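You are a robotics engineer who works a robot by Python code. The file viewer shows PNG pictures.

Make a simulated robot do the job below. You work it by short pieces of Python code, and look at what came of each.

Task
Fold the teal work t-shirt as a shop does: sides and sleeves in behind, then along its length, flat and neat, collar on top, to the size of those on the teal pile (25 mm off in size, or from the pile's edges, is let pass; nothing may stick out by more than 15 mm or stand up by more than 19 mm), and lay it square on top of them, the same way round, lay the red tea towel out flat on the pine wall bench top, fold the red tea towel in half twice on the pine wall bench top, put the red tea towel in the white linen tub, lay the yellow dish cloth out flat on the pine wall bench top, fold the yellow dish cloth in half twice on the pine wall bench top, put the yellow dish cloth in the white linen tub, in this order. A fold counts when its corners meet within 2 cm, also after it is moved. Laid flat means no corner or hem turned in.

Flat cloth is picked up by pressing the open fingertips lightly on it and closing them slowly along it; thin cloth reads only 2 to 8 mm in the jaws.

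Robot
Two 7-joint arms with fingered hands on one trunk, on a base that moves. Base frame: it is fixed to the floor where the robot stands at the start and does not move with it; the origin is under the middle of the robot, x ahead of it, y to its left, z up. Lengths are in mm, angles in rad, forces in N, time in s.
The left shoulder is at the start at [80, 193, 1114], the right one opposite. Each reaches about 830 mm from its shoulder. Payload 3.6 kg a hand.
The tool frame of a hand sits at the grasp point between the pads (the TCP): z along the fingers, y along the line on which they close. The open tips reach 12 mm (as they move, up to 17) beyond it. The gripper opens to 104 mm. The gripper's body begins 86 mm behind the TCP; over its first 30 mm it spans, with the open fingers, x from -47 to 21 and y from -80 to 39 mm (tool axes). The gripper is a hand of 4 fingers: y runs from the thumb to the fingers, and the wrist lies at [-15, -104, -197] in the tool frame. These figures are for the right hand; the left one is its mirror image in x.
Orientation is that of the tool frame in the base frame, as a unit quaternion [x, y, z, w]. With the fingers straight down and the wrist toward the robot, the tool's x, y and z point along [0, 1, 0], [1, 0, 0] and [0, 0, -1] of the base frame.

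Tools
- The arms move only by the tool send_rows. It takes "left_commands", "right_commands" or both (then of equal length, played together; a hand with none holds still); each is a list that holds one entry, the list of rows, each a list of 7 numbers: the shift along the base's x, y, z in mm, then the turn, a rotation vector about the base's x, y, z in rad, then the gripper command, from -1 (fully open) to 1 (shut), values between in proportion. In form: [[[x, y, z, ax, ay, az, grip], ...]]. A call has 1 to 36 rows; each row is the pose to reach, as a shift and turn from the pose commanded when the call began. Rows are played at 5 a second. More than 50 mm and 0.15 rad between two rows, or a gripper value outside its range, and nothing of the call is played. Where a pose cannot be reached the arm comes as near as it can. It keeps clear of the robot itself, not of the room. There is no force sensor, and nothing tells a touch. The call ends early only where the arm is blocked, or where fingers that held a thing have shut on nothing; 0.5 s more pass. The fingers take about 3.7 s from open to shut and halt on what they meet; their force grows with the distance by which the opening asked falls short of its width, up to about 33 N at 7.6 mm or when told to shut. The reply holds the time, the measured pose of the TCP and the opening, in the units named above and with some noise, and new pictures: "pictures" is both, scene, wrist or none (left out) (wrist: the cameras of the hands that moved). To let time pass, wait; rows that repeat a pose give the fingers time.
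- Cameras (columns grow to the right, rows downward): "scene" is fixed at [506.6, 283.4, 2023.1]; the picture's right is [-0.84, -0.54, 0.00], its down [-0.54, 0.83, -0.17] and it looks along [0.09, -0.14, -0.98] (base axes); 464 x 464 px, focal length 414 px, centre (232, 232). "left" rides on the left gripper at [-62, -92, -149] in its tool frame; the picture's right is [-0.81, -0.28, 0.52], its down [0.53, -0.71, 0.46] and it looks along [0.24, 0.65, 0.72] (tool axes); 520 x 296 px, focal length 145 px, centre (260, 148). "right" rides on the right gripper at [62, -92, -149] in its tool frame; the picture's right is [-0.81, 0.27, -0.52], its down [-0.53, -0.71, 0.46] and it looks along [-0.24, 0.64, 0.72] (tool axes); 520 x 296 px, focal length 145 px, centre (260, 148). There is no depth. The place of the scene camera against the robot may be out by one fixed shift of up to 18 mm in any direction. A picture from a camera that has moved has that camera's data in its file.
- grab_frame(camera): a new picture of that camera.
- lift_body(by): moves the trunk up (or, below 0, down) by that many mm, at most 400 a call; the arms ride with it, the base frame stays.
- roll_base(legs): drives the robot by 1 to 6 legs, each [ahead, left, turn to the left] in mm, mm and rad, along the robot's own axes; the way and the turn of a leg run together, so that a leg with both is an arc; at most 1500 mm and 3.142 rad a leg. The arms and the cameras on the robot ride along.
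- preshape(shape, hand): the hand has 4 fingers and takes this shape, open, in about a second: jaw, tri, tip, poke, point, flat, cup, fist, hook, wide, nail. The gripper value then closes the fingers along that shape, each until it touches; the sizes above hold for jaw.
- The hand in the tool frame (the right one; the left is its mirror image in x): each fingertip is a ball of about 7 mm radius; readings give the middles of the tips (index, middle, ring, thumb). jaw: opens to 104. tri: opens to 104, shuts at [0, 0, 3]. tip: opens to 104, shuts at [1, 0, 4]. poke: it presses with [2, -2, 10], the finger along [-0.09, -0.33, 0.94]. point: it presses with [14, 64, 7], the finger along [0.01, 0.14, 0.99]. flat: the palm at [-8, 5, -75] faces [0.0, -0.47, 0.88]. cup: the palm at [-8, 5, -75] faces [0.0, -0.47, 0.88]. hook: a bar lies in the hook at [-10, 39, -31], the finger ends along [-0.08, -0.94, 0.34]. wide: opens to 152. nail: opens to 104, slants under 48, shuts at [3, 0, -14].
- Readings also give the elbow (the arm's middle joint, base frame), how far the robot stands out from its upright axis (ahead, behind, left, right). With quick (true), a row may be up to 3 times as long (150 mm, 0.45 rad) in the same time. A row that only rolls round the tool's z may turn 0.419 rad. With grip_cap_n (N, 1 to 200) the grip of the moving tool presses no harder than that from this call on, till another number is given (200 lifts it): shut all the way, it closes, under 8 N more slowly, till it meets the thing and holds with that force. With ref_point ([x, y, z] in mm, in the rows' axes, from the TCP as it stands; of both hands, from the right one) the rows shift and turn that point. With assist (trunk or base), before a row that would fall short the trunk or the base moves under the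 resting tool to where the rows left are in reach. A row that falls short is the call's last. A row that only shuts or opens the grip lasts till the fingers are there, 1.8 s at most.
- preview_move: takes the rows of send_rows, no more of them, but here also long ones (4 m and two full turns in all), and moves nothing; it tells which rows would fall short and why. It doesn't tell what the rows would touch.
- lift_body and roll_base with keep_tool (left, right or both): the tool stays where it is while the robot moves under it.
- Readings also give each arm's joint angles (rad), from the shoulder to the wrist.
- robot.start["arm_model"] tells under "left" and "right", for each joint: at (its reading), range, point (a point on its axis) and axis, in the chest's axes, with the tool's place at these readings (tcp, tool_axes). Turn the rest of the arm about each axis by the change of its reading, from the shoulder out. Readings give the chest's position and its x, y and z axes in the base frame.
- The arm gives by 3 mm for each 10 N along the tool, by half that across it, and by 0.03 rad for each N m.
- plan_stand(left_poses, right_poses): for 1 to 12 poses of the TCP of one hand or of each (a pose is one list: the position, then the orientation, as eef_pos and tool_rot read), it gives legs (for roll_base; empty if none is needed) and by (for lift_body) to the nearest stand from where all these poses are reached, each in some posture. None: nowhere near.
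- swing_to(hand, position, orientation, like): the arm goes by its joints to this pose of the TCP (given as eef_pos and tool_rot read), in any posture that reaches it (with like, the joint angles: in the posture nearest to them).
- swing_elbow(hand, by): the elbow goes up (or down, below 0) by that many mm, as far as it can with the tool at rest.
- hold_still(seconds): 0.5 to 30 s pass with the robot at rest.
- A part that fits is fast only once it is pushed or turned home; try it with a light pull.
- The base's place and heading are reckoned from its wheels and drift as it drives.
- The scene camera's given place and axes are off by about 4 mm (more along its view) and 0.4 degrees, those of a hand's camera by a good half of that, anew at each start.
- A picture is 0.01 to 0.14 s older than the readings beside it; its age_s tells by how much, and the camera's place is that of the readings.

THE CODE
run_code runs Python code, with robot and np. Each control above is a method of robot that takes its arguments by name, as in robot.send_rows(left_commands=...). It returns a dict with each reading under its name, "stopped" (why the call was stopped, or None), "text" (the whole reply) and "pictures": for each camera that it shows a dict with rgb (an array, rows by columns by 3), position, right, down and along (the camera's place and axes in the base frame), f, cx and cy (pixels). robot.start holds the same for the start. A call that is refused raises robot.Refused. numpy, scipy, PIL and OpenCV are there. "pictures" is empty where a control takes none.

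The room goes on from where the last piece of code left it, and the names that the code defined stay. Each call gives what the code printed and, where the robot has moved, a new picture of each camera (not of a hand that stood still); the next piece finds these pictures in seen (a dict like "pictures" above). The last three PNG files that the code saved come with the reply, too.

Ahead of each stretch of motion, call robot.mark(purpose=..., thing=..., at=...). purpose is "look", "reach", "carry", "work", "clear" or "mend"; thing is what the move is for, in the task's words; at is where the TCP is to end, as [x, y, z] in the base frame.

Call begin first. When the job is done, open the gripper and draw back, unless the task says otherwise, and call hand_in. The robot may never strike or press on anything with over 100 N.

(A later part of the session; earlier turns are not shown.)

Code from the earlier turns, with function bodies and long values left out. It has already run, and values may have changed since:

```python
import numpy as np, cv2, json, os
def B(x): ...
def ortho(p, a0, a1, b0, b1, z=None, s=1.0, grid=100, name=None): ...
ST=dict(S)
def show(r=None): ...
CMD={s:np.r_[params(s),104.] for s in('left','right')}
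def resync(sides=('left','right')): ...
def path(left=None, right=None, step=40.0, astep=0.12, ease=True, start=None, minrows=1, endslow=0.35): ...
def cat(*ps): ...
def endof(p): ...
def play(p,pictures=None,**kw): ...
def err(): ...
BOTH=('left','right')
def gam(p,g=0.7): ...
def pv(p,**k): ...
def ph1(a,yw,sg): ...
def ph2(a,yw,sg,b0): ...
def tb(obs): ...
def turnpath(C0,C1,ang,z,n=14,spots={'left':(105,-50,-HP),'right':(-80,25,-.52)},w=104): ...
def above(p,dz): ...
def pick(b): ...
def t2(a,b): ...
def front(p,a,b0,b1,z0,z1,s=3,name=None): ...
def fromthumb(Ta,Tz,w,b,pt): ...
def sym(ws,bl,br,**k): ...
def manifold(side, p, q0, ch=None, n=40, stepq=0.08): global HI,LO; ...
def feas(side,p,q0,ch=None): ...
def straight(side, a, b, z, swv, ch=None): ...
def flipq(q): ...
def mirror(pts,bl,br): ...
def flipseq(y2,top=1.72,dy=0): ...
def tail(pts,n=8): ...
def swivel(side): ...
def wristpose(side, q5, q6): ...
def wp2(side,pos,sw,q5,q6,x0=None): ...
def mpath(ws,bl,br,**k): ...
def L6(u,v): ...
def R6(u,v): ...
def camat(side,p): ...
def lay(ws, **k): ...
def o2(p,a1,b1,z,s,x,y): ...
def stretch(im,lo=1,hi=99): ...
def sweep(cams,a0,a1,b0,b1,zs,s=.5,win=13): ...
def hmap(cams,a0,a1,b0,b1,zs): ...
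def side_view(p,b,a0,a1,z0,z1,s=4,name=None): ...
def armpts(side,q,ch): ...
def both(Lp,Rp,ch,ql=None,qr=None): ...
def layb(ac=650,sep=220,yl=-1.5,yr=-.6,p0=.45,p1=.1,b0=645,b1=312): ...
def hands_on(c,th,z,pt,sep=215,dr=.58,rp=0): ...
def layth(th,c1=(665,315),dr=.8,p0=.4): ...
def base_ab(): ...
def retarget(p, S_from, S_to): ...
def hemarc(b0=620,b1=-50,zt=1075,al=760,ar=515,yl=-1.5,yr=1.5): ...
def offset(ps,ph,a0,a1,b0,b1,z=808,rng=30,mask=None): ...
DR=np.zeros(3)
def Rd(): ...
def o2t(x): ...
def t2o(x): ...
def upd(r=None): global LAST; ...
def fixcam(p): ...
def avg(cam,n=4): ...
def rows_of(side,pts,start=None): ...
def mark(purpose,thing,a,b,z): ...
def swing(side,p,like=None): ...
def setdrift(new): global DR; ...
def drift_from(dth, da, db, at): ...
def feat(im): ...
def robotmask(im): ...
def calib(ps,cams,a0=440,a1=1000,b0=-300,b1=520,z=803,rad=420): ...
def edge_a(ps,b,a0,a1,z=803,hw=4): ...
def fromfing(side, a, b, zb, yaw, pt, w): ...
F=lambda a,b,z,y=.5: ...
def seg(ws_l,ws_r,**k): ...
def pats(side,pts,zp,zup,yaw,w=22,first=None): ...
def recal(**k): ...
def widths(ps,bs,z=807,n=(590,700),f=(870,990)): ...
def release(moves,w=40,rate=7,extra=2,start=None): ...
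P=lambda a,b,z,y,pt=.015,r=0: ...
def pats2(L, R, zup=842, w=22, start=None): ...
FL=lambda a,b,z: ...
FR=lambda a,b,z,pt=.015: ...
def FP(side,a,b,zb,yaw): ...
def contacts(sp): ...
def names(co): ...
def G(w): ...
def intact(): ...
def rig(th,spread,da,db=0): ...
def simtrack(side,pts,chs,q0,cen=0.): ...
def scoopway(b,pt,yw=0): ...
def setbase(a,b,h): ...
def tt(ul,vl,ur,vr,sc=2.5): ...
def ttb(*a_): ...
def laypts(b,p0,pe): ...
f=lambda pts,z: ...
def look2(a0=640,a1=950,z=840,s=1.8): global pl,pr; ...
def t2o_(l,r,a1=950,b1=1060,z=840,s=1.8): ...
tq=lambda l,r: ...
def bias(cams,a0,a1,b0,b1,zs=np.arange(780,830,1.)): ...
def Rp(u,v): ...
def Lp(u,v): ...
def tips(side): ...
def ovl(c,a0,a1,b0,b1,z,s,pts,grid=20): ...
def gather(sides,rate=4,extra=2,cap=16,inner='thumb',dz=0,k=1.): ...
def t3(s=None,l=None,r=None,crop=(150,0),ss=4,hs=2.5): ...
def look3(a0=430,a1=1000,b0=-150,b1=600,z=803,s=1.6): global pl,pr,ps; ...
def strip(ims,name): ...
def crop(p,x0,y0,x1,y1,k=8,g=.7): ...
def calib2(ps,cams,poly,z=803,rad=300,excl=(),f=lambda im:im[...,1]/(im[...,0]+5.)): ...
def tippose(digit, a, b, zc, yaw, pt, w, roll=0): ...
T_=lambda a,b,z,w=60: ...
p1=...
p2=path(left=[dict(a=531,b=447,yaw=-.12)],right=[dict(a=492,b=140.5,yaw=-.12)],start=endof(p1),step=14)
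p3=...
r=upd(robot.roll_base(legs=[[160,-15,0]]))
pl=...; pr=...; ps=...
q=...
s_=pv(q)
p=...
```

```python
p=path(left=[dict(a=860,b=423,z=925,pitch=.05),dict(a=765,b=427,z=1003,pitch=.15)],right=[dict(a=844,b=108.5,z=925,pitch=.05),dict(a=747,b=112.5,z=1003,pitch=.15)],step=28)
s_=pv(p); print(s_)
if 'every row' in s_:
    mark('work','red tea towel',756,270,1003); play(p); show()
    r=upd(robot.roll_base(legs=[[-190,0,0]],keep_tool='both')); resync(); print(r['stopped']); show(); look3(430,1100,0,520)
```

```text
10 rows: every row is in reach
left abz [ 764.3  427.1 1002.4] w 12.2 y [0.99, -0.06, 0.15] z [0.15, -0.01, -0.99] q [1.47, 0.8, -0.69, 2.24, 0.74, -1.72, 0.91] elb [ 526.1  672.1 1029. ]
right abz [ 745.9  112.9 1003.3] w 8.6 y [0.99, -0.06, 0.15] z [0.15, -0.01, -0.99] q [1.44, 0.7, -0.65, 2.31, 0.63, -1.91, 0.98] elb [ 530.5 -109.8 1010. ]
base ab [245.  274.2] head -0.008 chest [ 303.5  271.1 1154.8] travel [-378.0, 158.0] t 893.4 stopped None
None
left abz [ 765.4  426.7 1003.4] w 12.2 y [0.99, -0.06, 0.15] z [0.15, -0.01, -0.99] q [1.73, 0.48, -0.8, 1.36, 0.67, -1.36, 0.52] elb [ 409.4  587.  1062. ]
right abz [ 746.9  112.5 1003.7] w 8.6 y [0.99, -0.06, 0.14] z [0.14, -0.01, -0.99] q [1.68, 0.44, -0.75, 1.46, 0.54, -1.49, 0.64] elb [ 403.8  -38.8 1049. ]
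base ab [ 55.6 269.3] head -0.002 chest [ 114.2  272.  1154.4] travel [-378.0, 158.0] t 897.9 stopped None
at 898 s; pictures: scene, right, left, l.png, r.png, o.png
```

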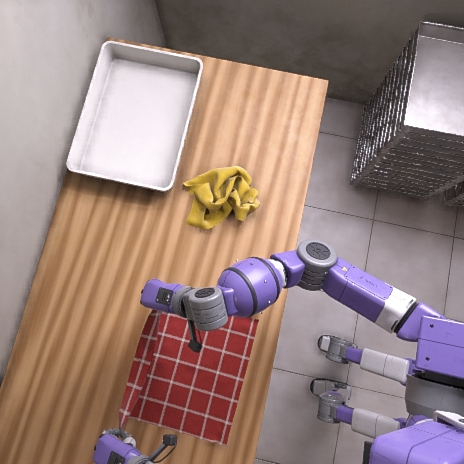

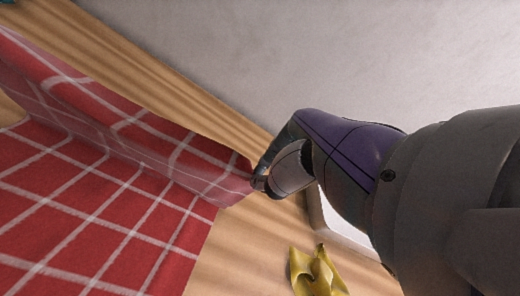

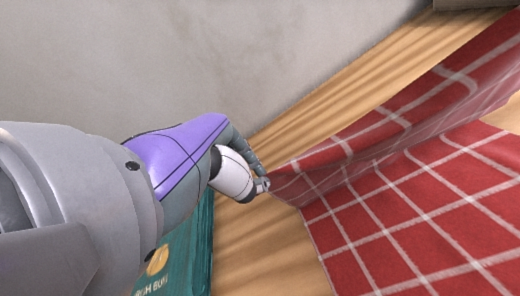

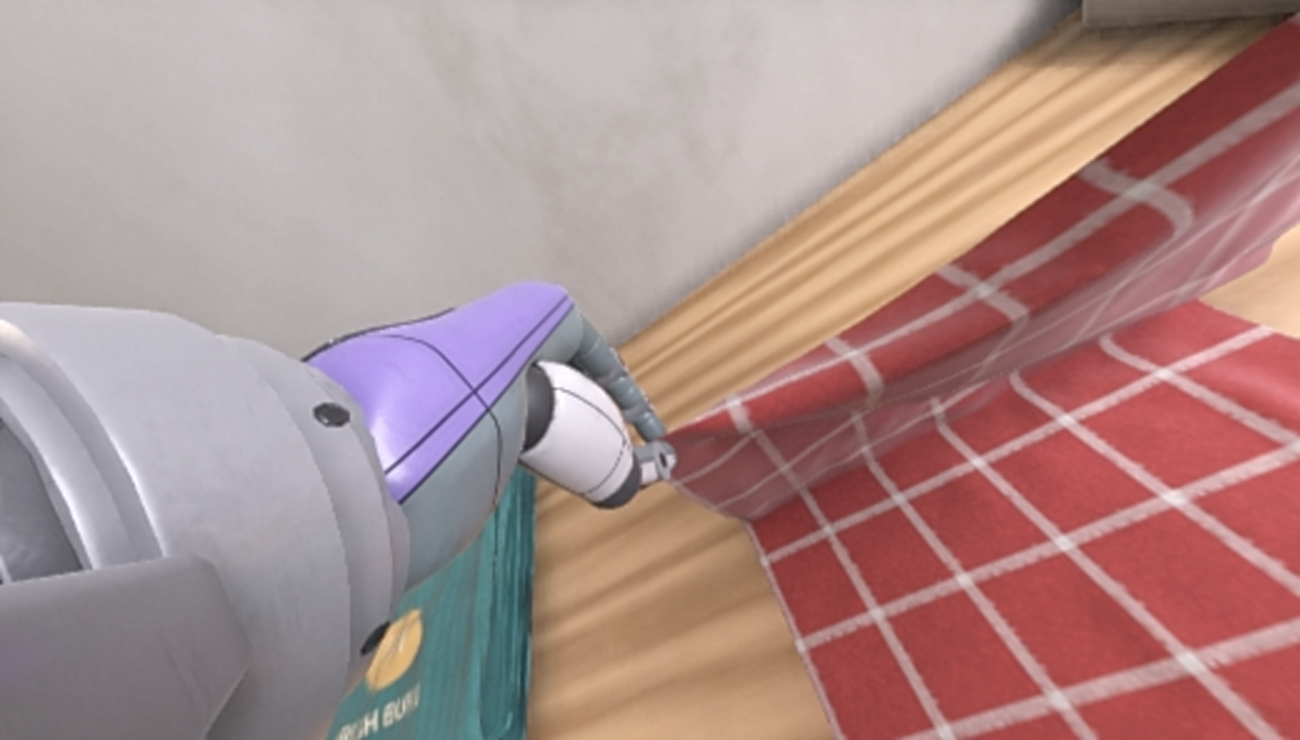

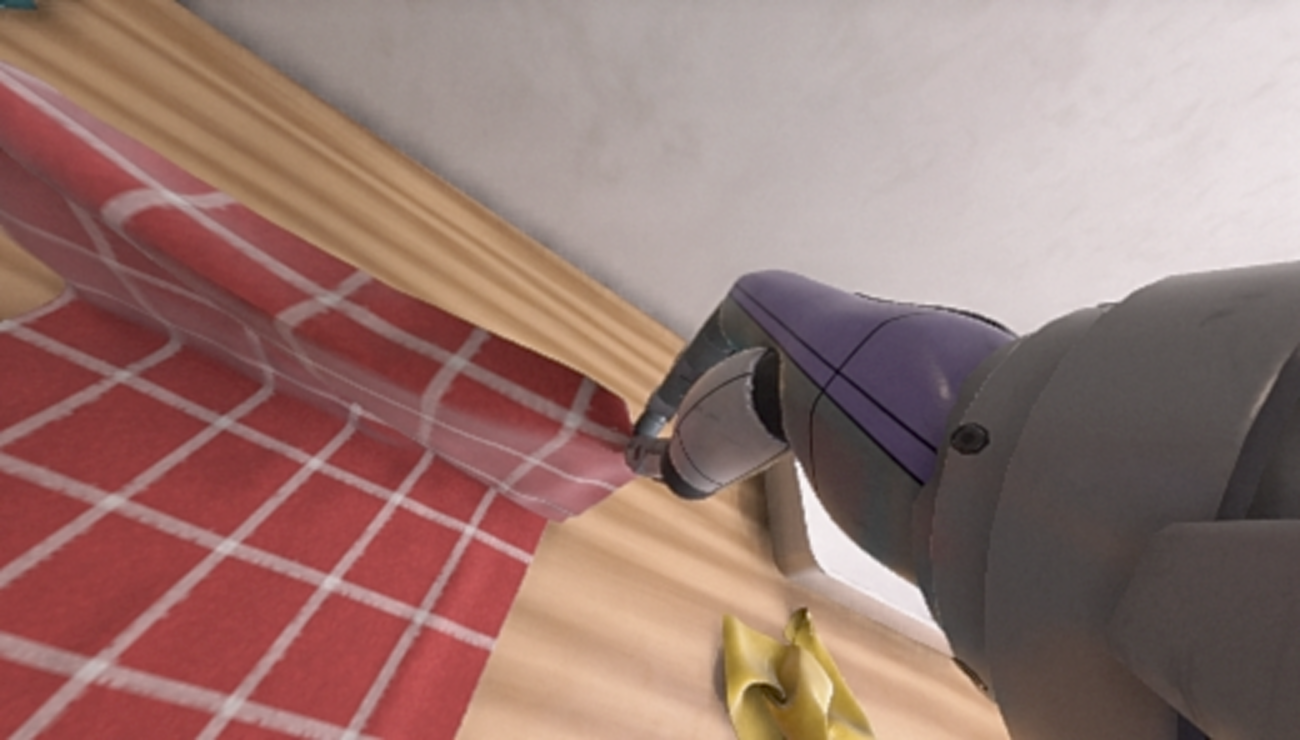

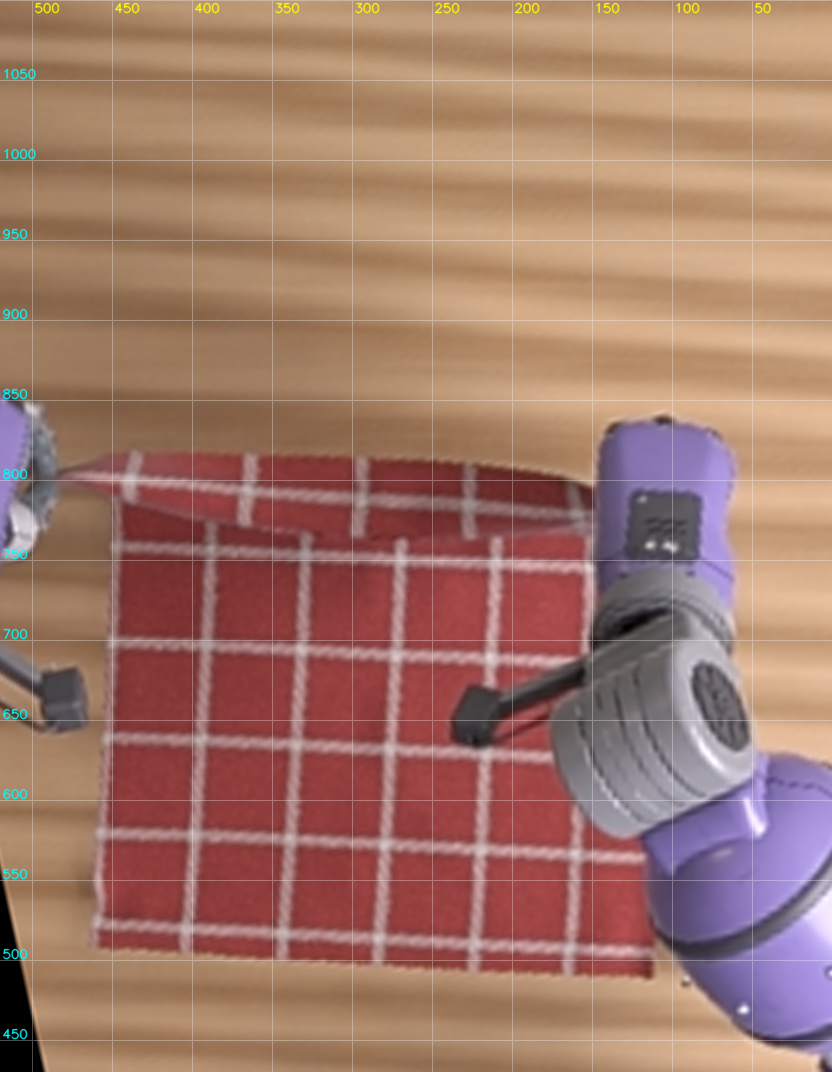

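```python
d_=calib2(ps,[pl,pr],[(530,445),(735,435),(720,130),(510,135)],rad=330,excl=[(660,220,45),(660,480,45)])
old=DR.copy(); setdrift(d_); resync(); show()
p=path(left=[dict(a=665,b=434,z=925,pitch=.25),dict(a=572,b=440,z=846,pitch=.3)],right=[dict(a=647,b=119.5,z=925,pitch=.25),dict(a=555,b=125.5,z=846,pitch=.3)],step=26)
q=path(left=[dict(a=545,z=822)],right=[dict(a=528,z=822)],start=endof(p))
s_=pv(cat(p,q)); print(s_)
```

```text
drift [-0.023, -1.741, 2.615] fit 0.932 2
left abz [ 764.   427.4 1003.4] w 12.2 y [0.99, -0.04, 0.15] z [0.15, -0.01, -0.99] q [1.73, 0.48, -0.8, 1.36, 0.67, -1.36, 0.52] elb [ 404.4  579.4 1062. ]
right abz [ 752.6  112.7 1003.7] w 8.6 y [0.99, -0.04, 0.14] z [0.14, -0.01, -0.99] q [1.68, 0.44, -0.75, 1.46, 0.54, -1.49, 0.64] elb [ 413.1  -46.3 1049. ]
base ab [ 58.  253.7] head 0.021 chest [ 116.5  257.8 1154.4] travel [-378.0, 158.0] t 897.9 stopped None
14 rows: every row is in reach
at 899 s; pictures: scene
```

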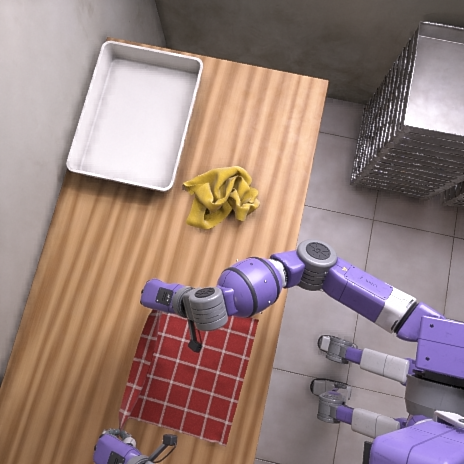

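```python
p=path(left=[dict(a=665,b=436,z=925,pitch=.25,yaw=-.05),dict(a=572,b=442,z=846,pitch=.3)],right=[dict(a=649,b=120,z=925,pitch=.25,yaw=-.05),dict(a=555,b=125.5,z=846,pitch=.3)],step=26)
mark('work','red tea towel',563,284,846); play(p); show(); look3(430,900,40,520,s=2)
```

```text
left abz [571.5 441.3 846.6] w 12.2 y [0.95, -0.05, 0.3] z [0.3, -0.02, -0.95] q [0.97, 0.93, -0.79, 2.23, 0.2, -1.18, 1.03] elb [235.1 689.7 970. ]
right abz [554.8 125.7 846.3] w 8.6 y [0.96, -0.05, 0.29] z [0.29, -0.02, -0.96] q [1.0, 0.76, -0.89, 2.3, 0.02, -1.48, 1.13] elb [ 268.1 -131.7  939. ]
base ab [ 58.  253.7] head 0.021 chest [ 116.3  257.8 1154.4] travel [-378.0, 158.0] t 902.0 stopped None
at 902 s; pictures: scene, right, left, l.png, r.png, o.png
```

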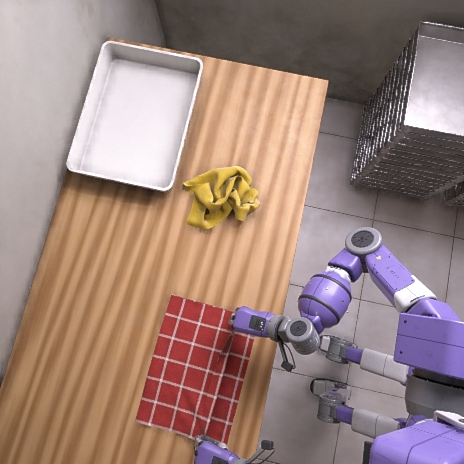

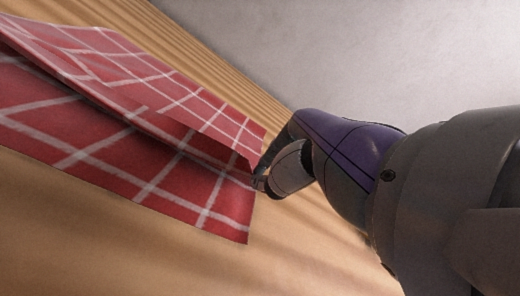

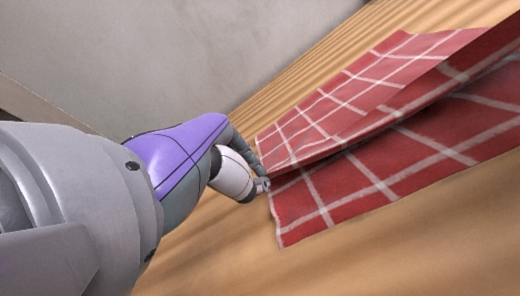

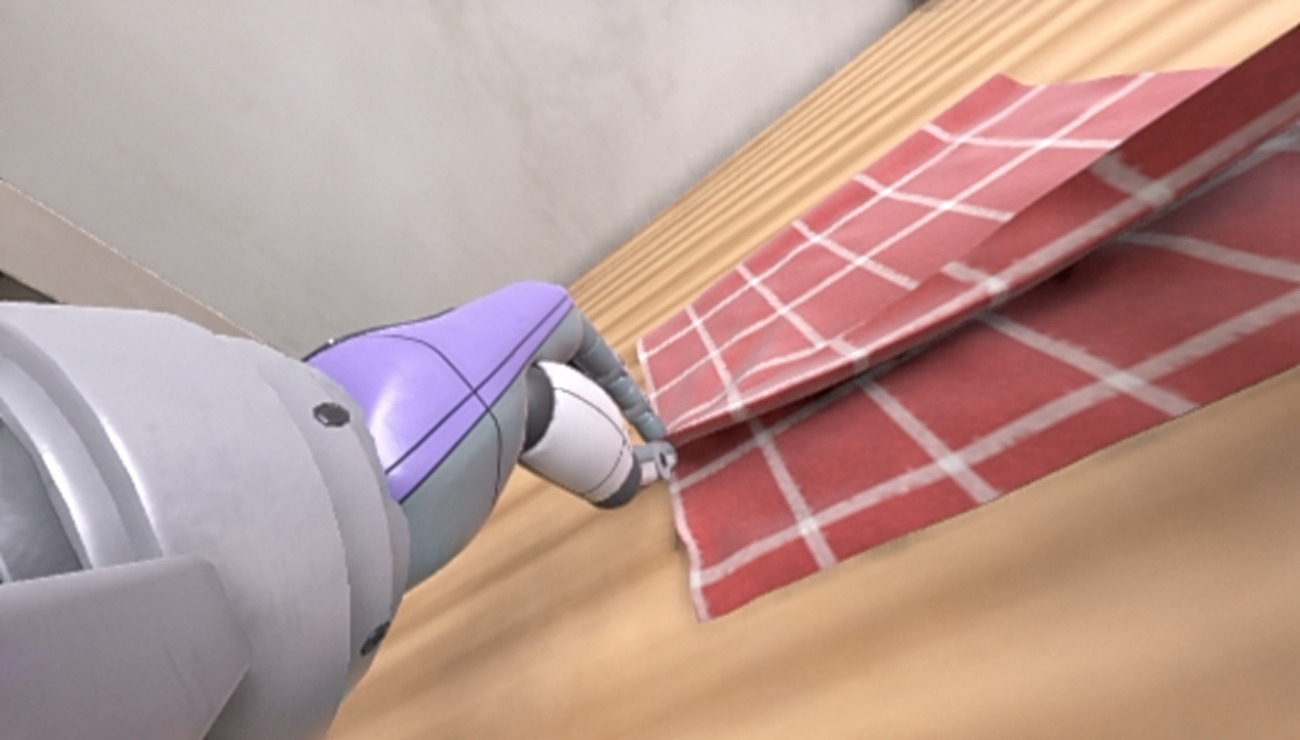

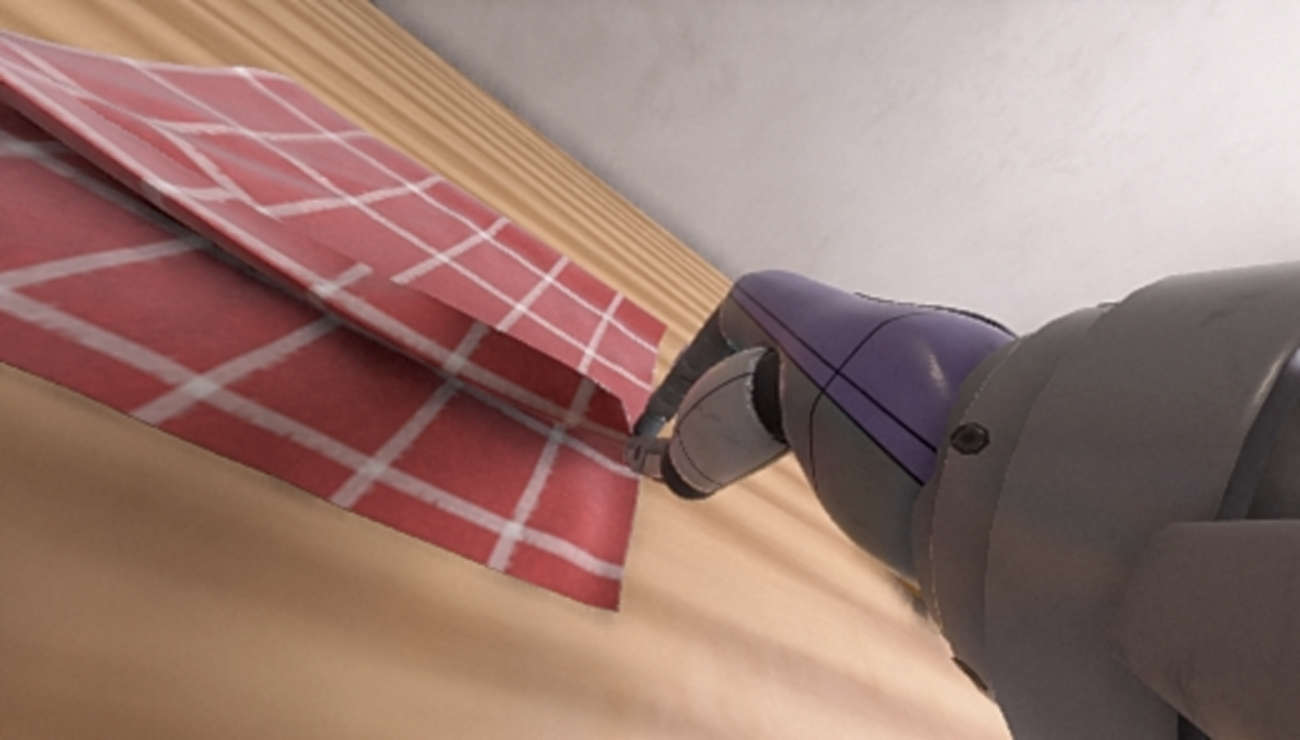

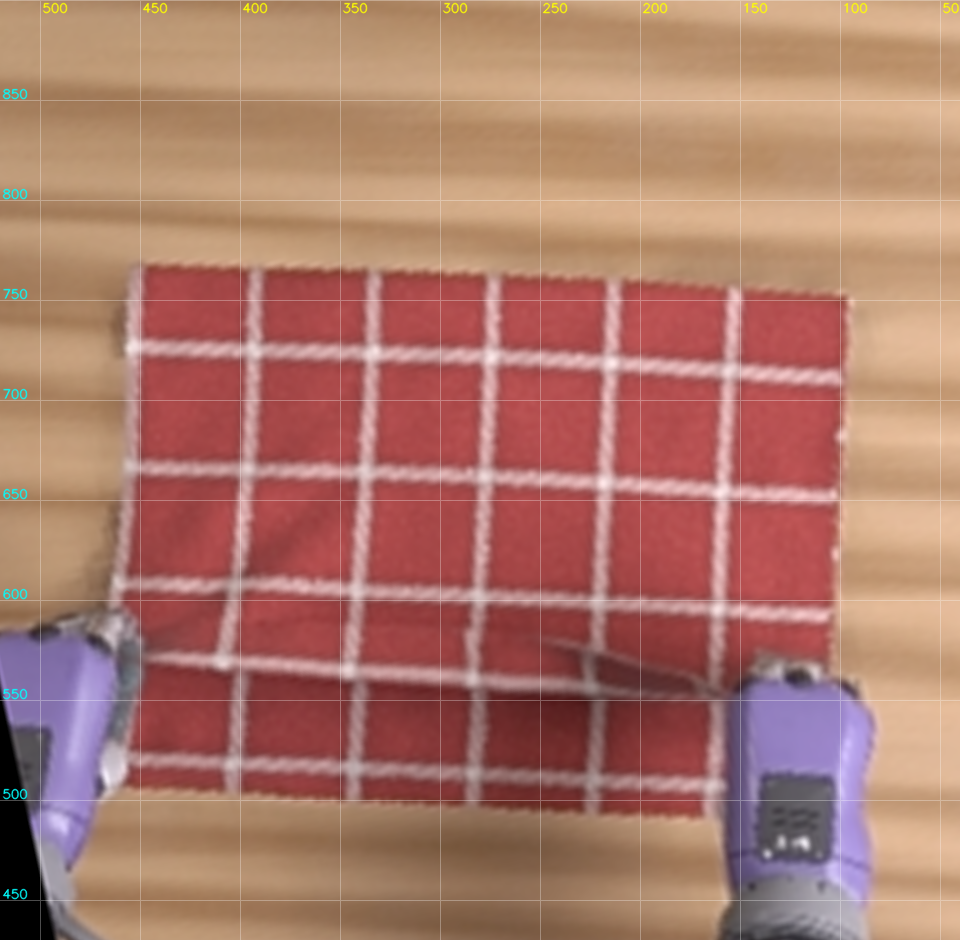

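```python
p=path(left=[dict(a=553,b=443,z=830,pitch=.3),dict(a=543,b=443.5,z=821,pitch=.25)],right=[dict(a=536,b=126.5,z=830,pitch=.3),dict(a=526,b=127,z=821,pitch=.25)],step=12)
s_=pv(p); print(s_)
mark('work','red tea towel',535,285,821); play(p); look3(430,800,40,520,s=2)
```

```text
5 rows: every row is in reach
at 904 s; pictures: scene, right, left, l.png, r.png, o.png
```

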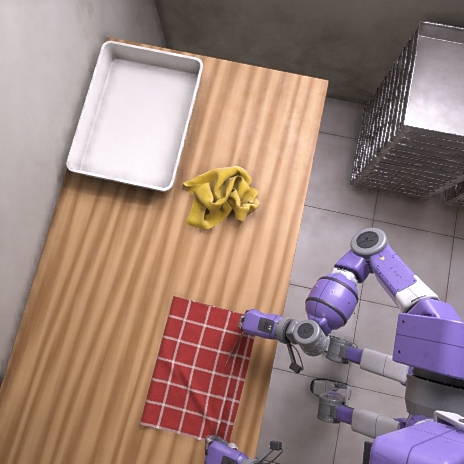

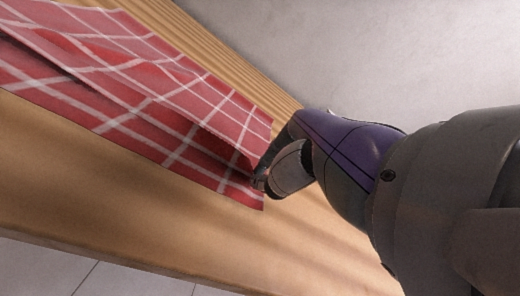

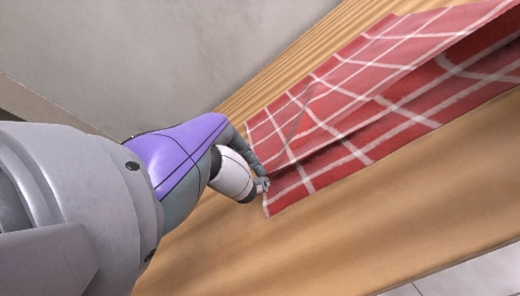

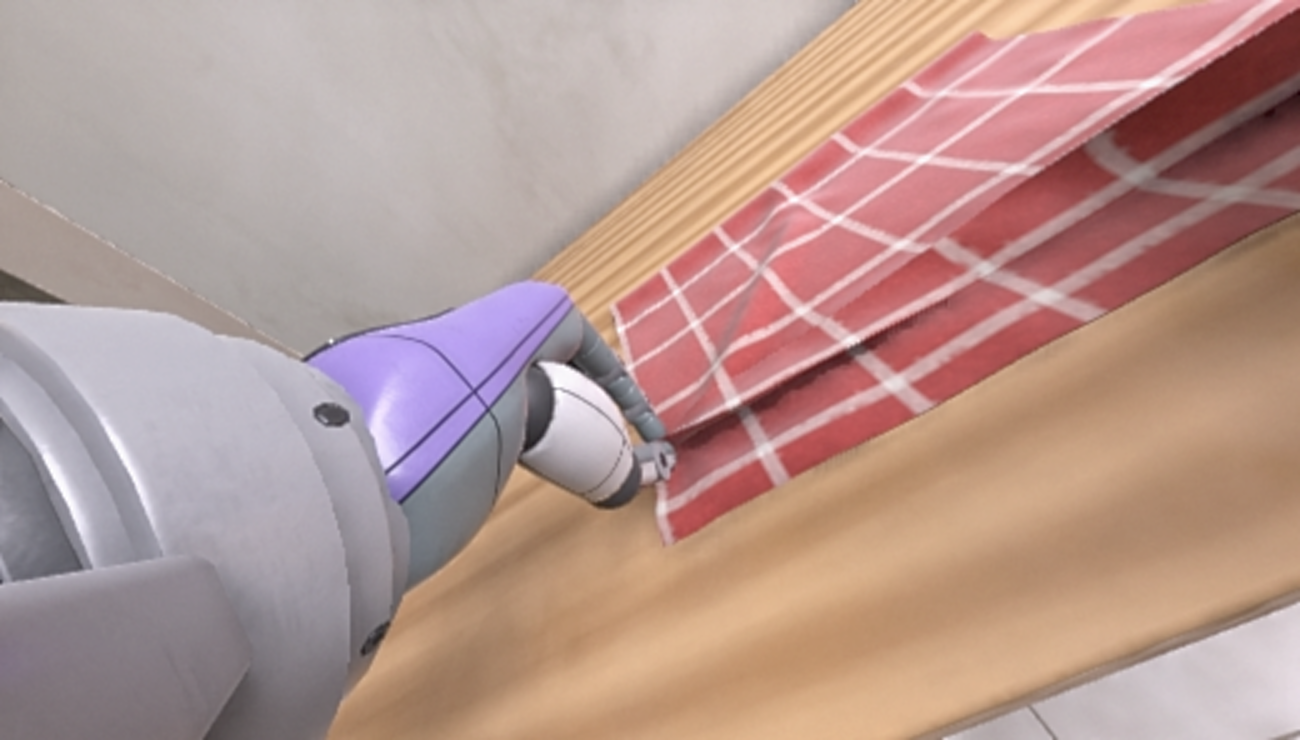

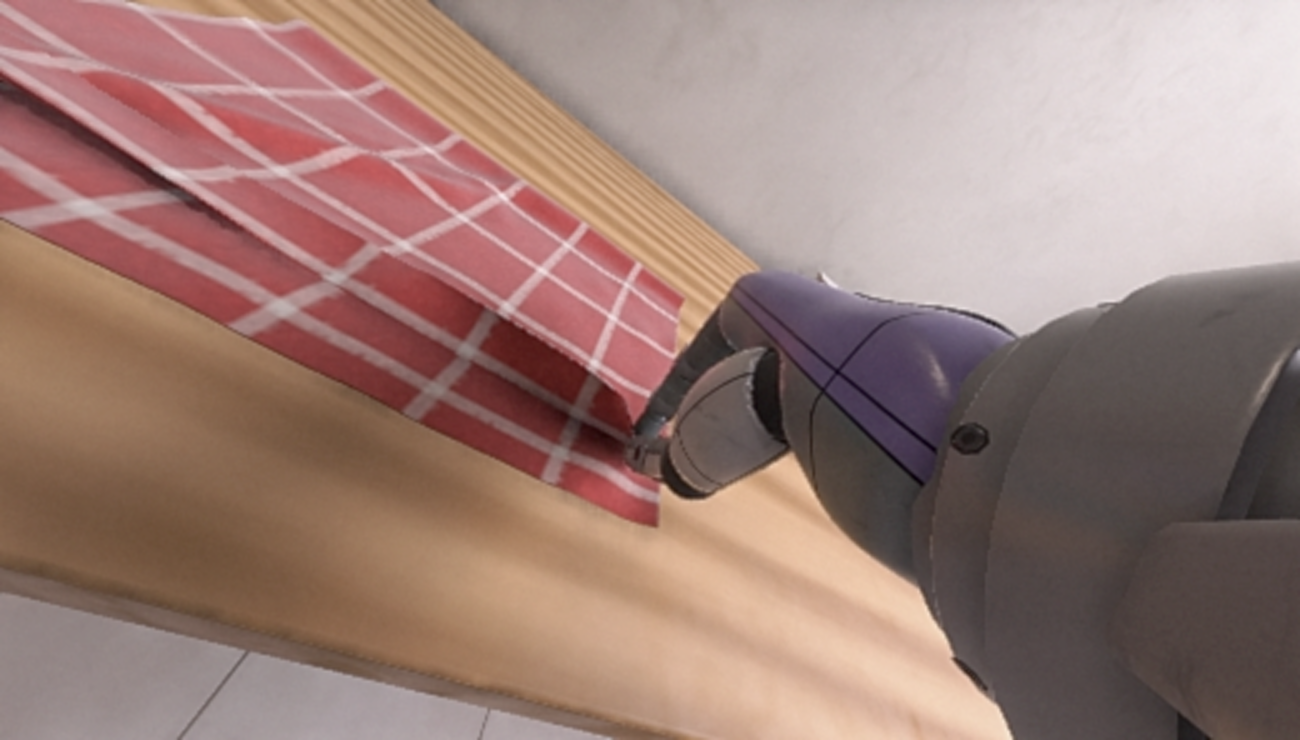

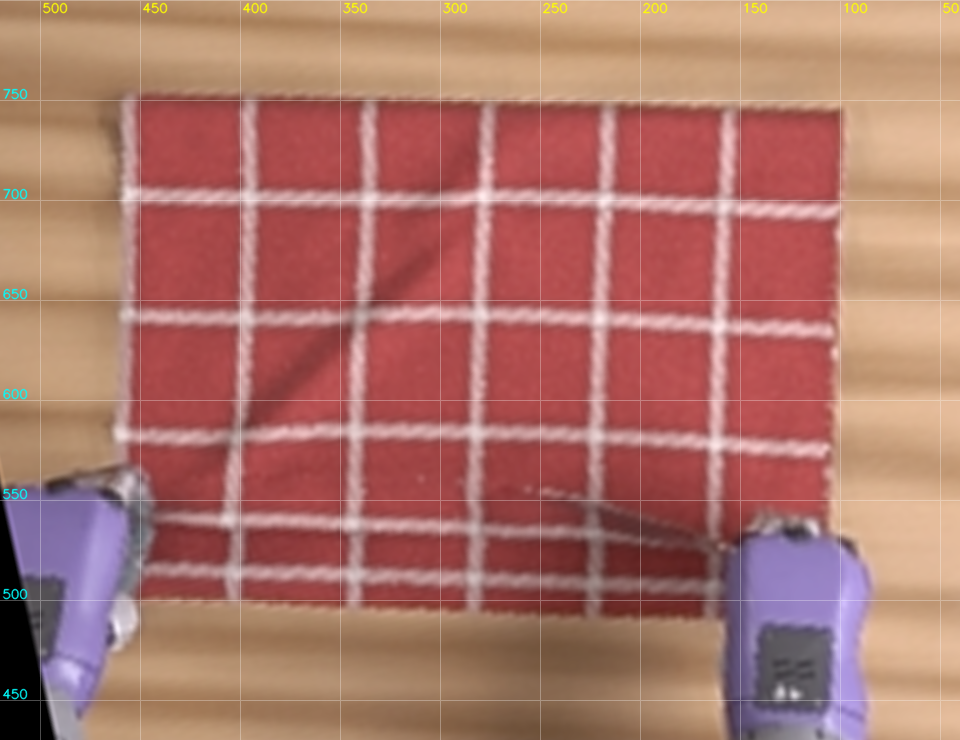

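```python
IL=lambda a,b,z,w=50,pt=-.08:tippose('index',a,b,z,-.05,pt,w)
eL=IL(577,442,817.5); eR=IL(560,126,817.5)
q=release({'left':dict(a=eL[0],b=eL[1],z=eL[2],pitch=-.08),'right':dict(a=eR[0],b=eR[1],z=eR[2],pitch=-.08)},w=50,rate=8.5,extra=1)
print(pv(q)); mark('work','red tea towel',538,285,823); play(q); print(tips('left'),tips('right')); look3(430,800,40,520,s=2)
```

```text
7 rows: every row is in reach
[[577.5, 441.8, 817.3], [512.8, 445.3, 822.7]] [[560.9, 126.6, 817.5], [495.6, 128.1, 823.7]]
at 906 s; pictures: scene, right, left, l.png, r.png, o.png
```

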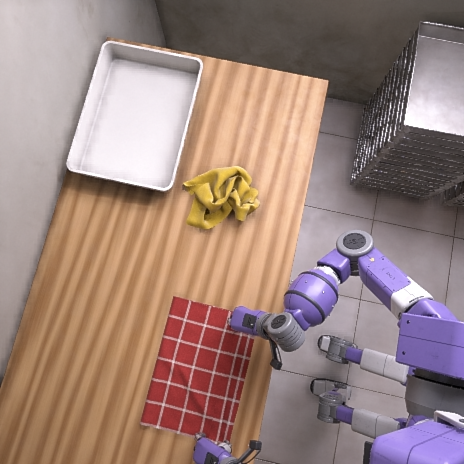

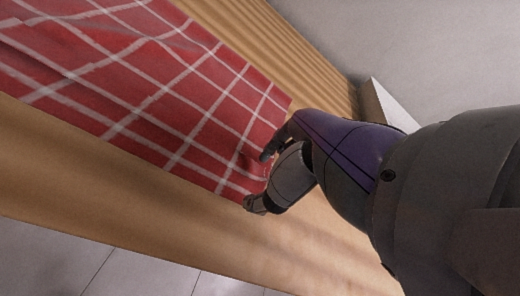

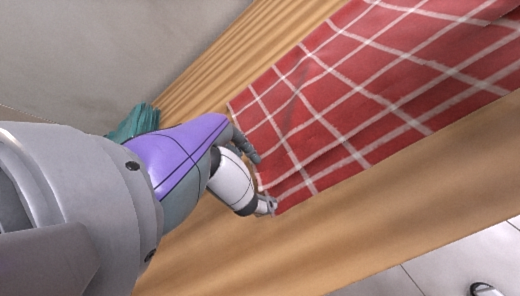

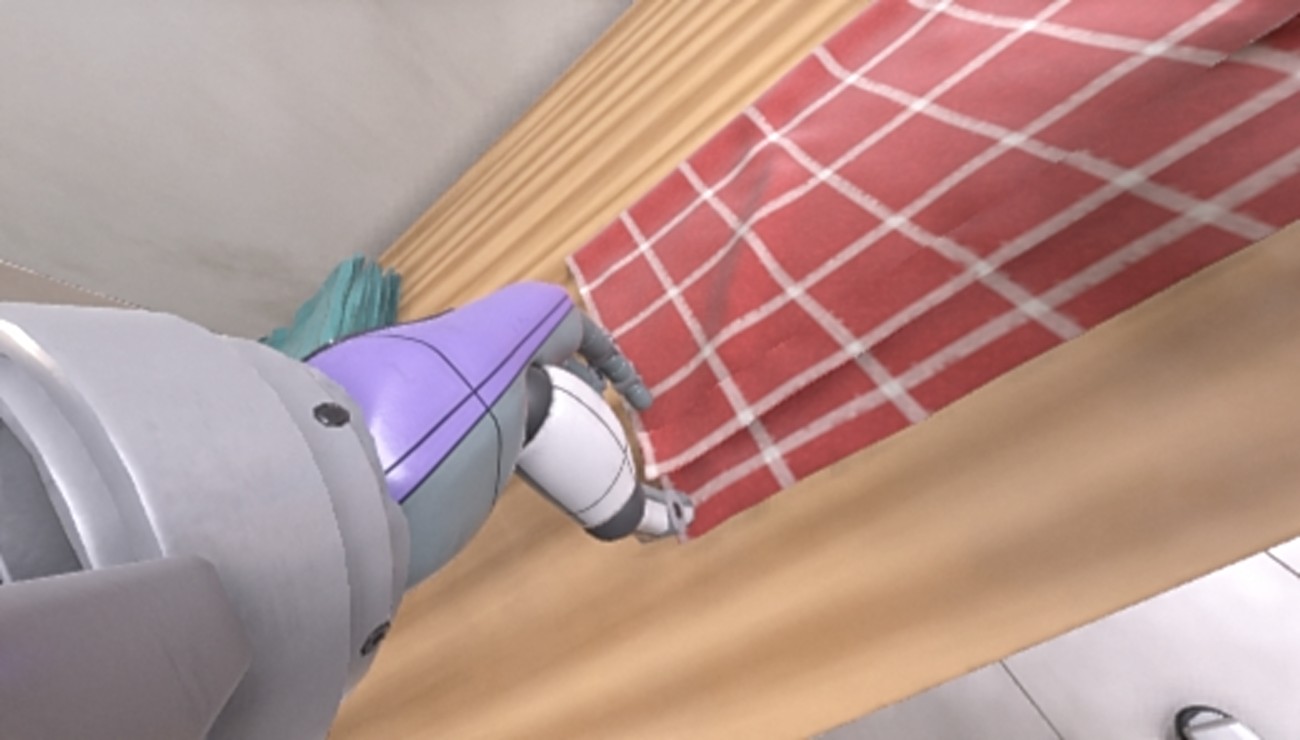

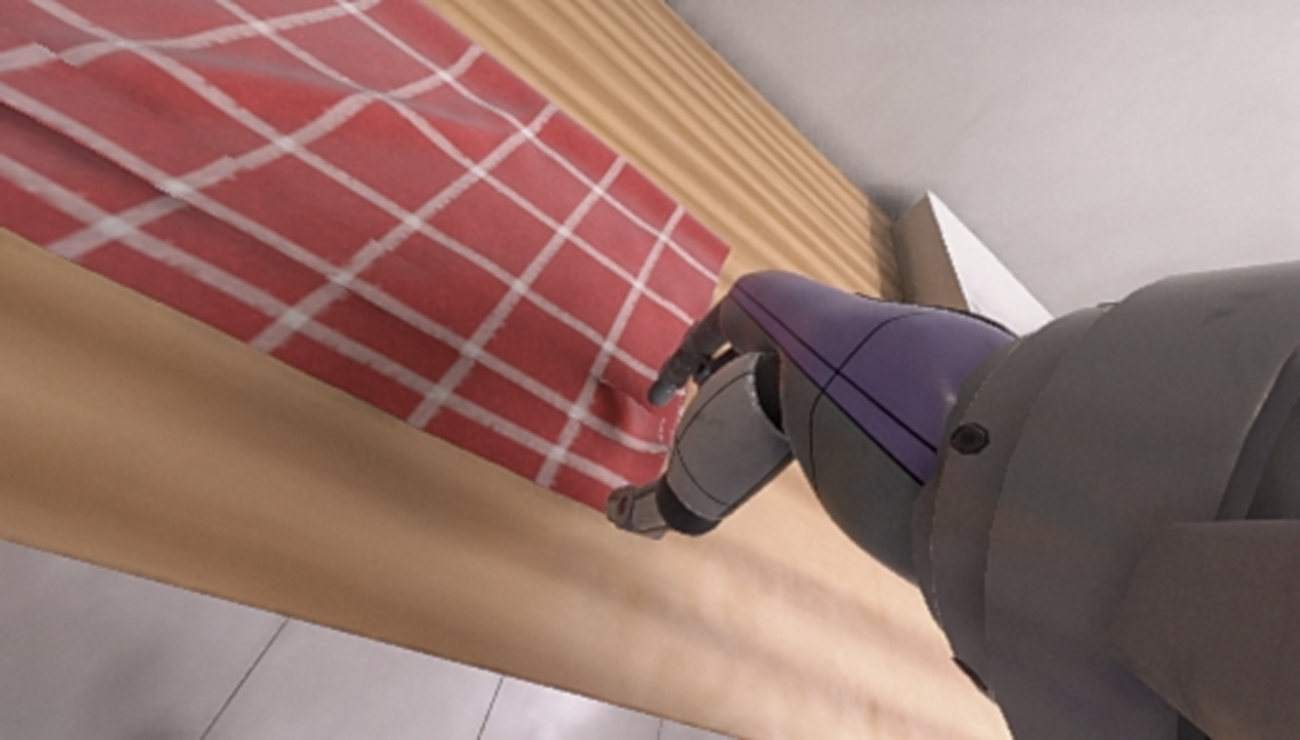

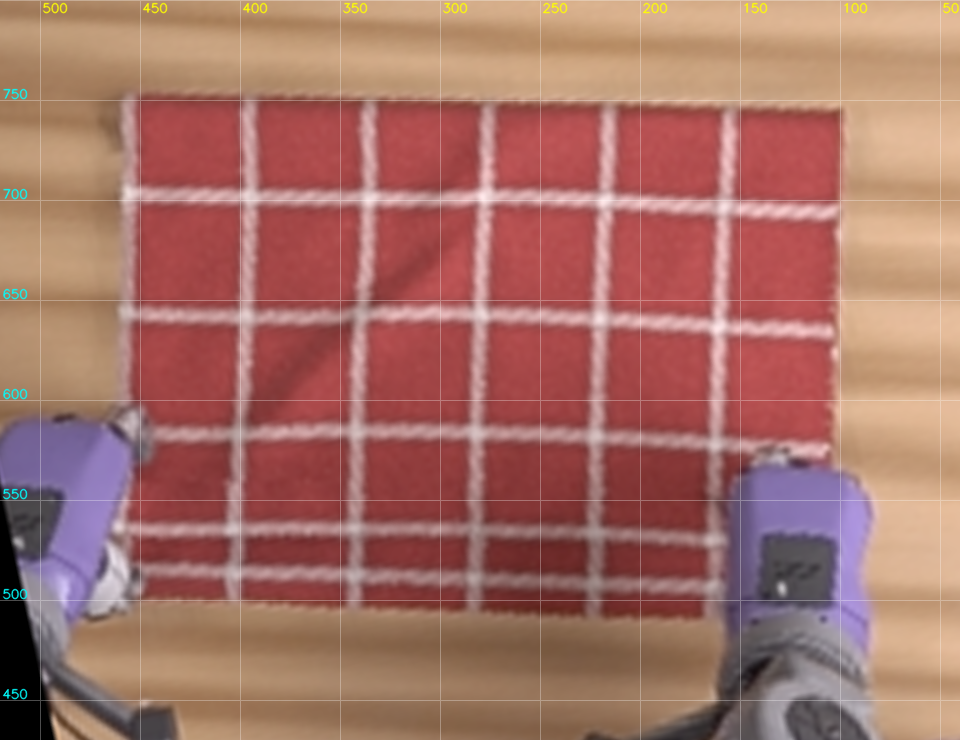

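```python
pl=avg('left',8);pr=avg('right',8)
strip([crop(pl,235,120,345,225,8),crop(pr,190,110,290,215,8)],'c.png')
strip([ortho(gam(c,.7),480,600,b0,b0+160,z=806,s=4,grid=20) for c,b0 in ((pl,320),(pr,90))],'a.png')
print(B(pl['position']),B(pr['position']))
```

```text
[461.5 386.3 978.9] [452.  193.1 979.1]
at 906 s; pictures: c.png, a.png
```

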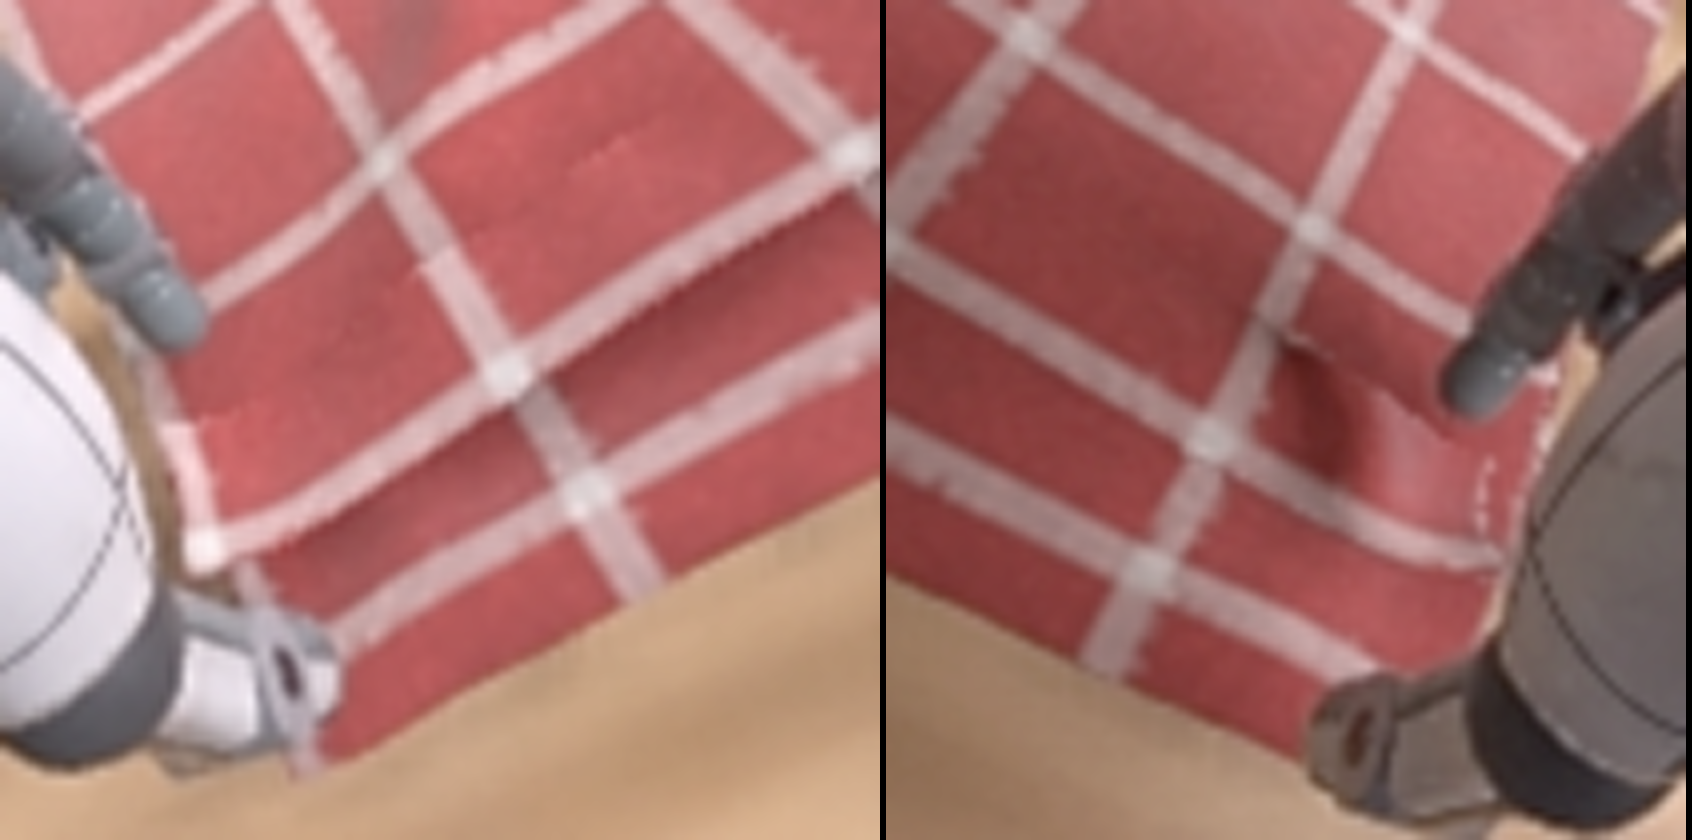

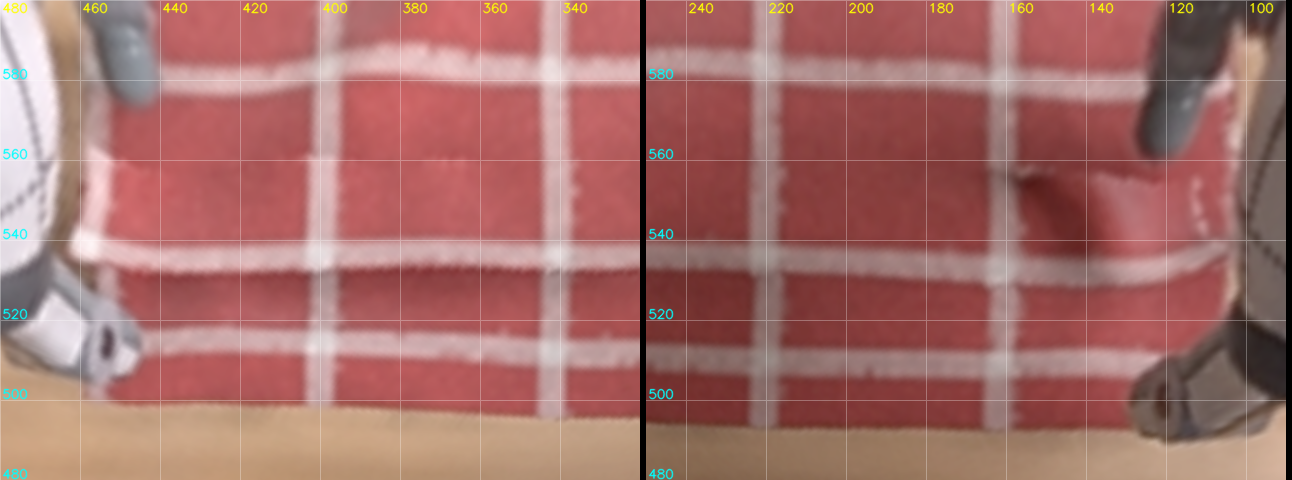

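```python
def spread(pts,w0=12,w1=76,rate=8,pitch=.015,start=None):
    # pts: side -> (index a, index b, TCP z, yaw); index stays, thumb slides away
    out={};n=int(np.ceil((w1-w0)/rate));ws=np.r_[np.linspace(w0,w1,n+1)[1:],w1]
    for s,(a,b,z,yaw) in pts.items():
        out[s]=np.array([[a-(w/2+6.3)*np.cos(yaw),b-(w/2+6.3)*np.sin(yaw),z,yaw,pitch,0,w] for w in ws])
    return out
def atindex(a,b,z,yaw,w,pitch=.015): return (a-(w/2+6.3)*np.cos(yaw),b-(w/2+6.3)*np.sin(yaw),z,yaw,pitch,0,w)
PT={'left':(580,422,812.8,-.12),'right':(574,141,811.8,.04)}
p1=path(**{s:[dict(z=832,w=40,a=CMD[s][0]+8),atindex(a,b,830,y,12),atindex(a,b,z,y,12)] for s,(a,b,z,y) in PT.items()},step=10,minrows=9)
p2=spread(PT)
p3=path(**{s:[dict(z=840),dict(z=870,a=p2[s][-1][0]-10)] for s in BOTH},start=endof(p2),step=30)
s_=pv(cat(p1,p2,p3)); print(s_); print(np.round(p1['left'][:,[0,2,6]],0).tolist())
if 'every row' in s_:
    mark('mend','red tea towel',565,282,812); play(p1); err(); play(p2); err(); play(p3); look3(430,800,40,520,s=2)
```

```text
22 rows: every row is in reach
[[549.0, 827.0, 47.0], [553.0, 831.0, 42.0], [558.0, 832.0, 33.0], [562.0, 832.0, 25.0], [566.0, 831.0, 17.0], [568.0, 827.0, 12.0], [568.0, 821.0, 12.0], [568.0, 816.0, 12.0], [568.0, 813.0, 12.0]]
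left cmd [567.8 423.5 812.8] [-0.12, 0.02, 0.0] err [-0.3 -0.  -0. ] [-0.003, -0.001, 0.002] w 14.0 tips [[-1.5, 5.3, 1.2], [9.0, -4.2, -51.8], [25.2, -6.8, -58.7], [-1.0, -5.9, 0.4]]
right cmd [561.7 140.5 811.8] [0.04, 0.02, 0.0] err [0.  0.2 1.1] [-0.001, -0.0, 0.004] w 12.5 tips [[0.7, 9.5, 3.9], [-8.8, -4.3, -48.0], [-25.2, -7.4, -55.8], [-0.2, -9.9, 1.5]]
left cmd [536.  427.3 812.8] [-0.12, 0.02, 0.0] err [-0.6 -0.2  0.8] [-0.0, -0.004, 0.002] w 82.4 tips [[0.0, 45.3, 4.0], [9.2, -4.2, -47.0], [25.3, -7.0, -54.9], [-0.3, -52.5, 3.0]]
right cmd [529.7 139.2 811.8] [0.04, 0.02, 0.0] err [-0.4 -0.1  0.6] [-0.001, -0.003, 0.004] w 79.8 tips [[0.2, 43.6, 4.3], [-9.1, -3.9, -47.2], [-24.3, -7.3, -54.9], [0.2, -52.8, 2.3]]
STOPPED stopped in row 2 (right hand): the held thing left the tool; the commanded pose is now the measured one
time_s: 911.0
left_eef_pos: [384.2, 560.8, 836.6]
left_tool_rot: [0.663, 0.749, 0.006, 0.004]
left_gripper_width: 67.1
left_shape: tip
left_fingertips: [[-0.9, 41.2, 3.6], [9.2, -4.2, -47.0], [25.3, -7.0, -54.9], [0.3, -40.8, 3.4]]
left_joint angles: [1.101, 0.892, -0.81, 2.217, 0.55, -1.389, 0.876]
left_elbow: [55.0, 741.0, 977.0]
right_eef_pos: [448.1, 279.0, 835.9]
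right_tool_rot: [0.6, 0.8, 0.007, 0.003]
right_gripper_width: 80.1
right_shape: tip
right_fingertips: [[0.2, 45.6, 3.8], [-9.1, -3.9, -47.2], [-24.3, -7.3, -54.9], [0.0, -47.1, 3.0]]
right_joint angles: [1.089, 0.724, -0.836, 2.251, 0.389, -1.595, 1.0]
right_elbow: [278.0, -33.0, 945.0]
left joints allow a turn about the tool's z of: [3.84, -1.92]
right joints allow a turn about the tool's z of: [0.524, -4.189]
trunk travel left (down, up): [-377.0, 159.0]
robot x, y, heading: [-37.2, 276.1, 0.266]
stands out: [530.0, 260.0, 500.0, 460.0]
chest position: [18.6, 294.2, 1153.7]
chest axes: [[0.8373, 0.2232, -0.499], [-0.2576, 0.9663, 0.0], [0.4822, 0.1285, 0.8666]]
stopped in row 2 (right hand): the held thing left the tool; the commanded pose is now the measured one
at 911 s; pictures: scene, right, left, l.png, r.png, o.png
```

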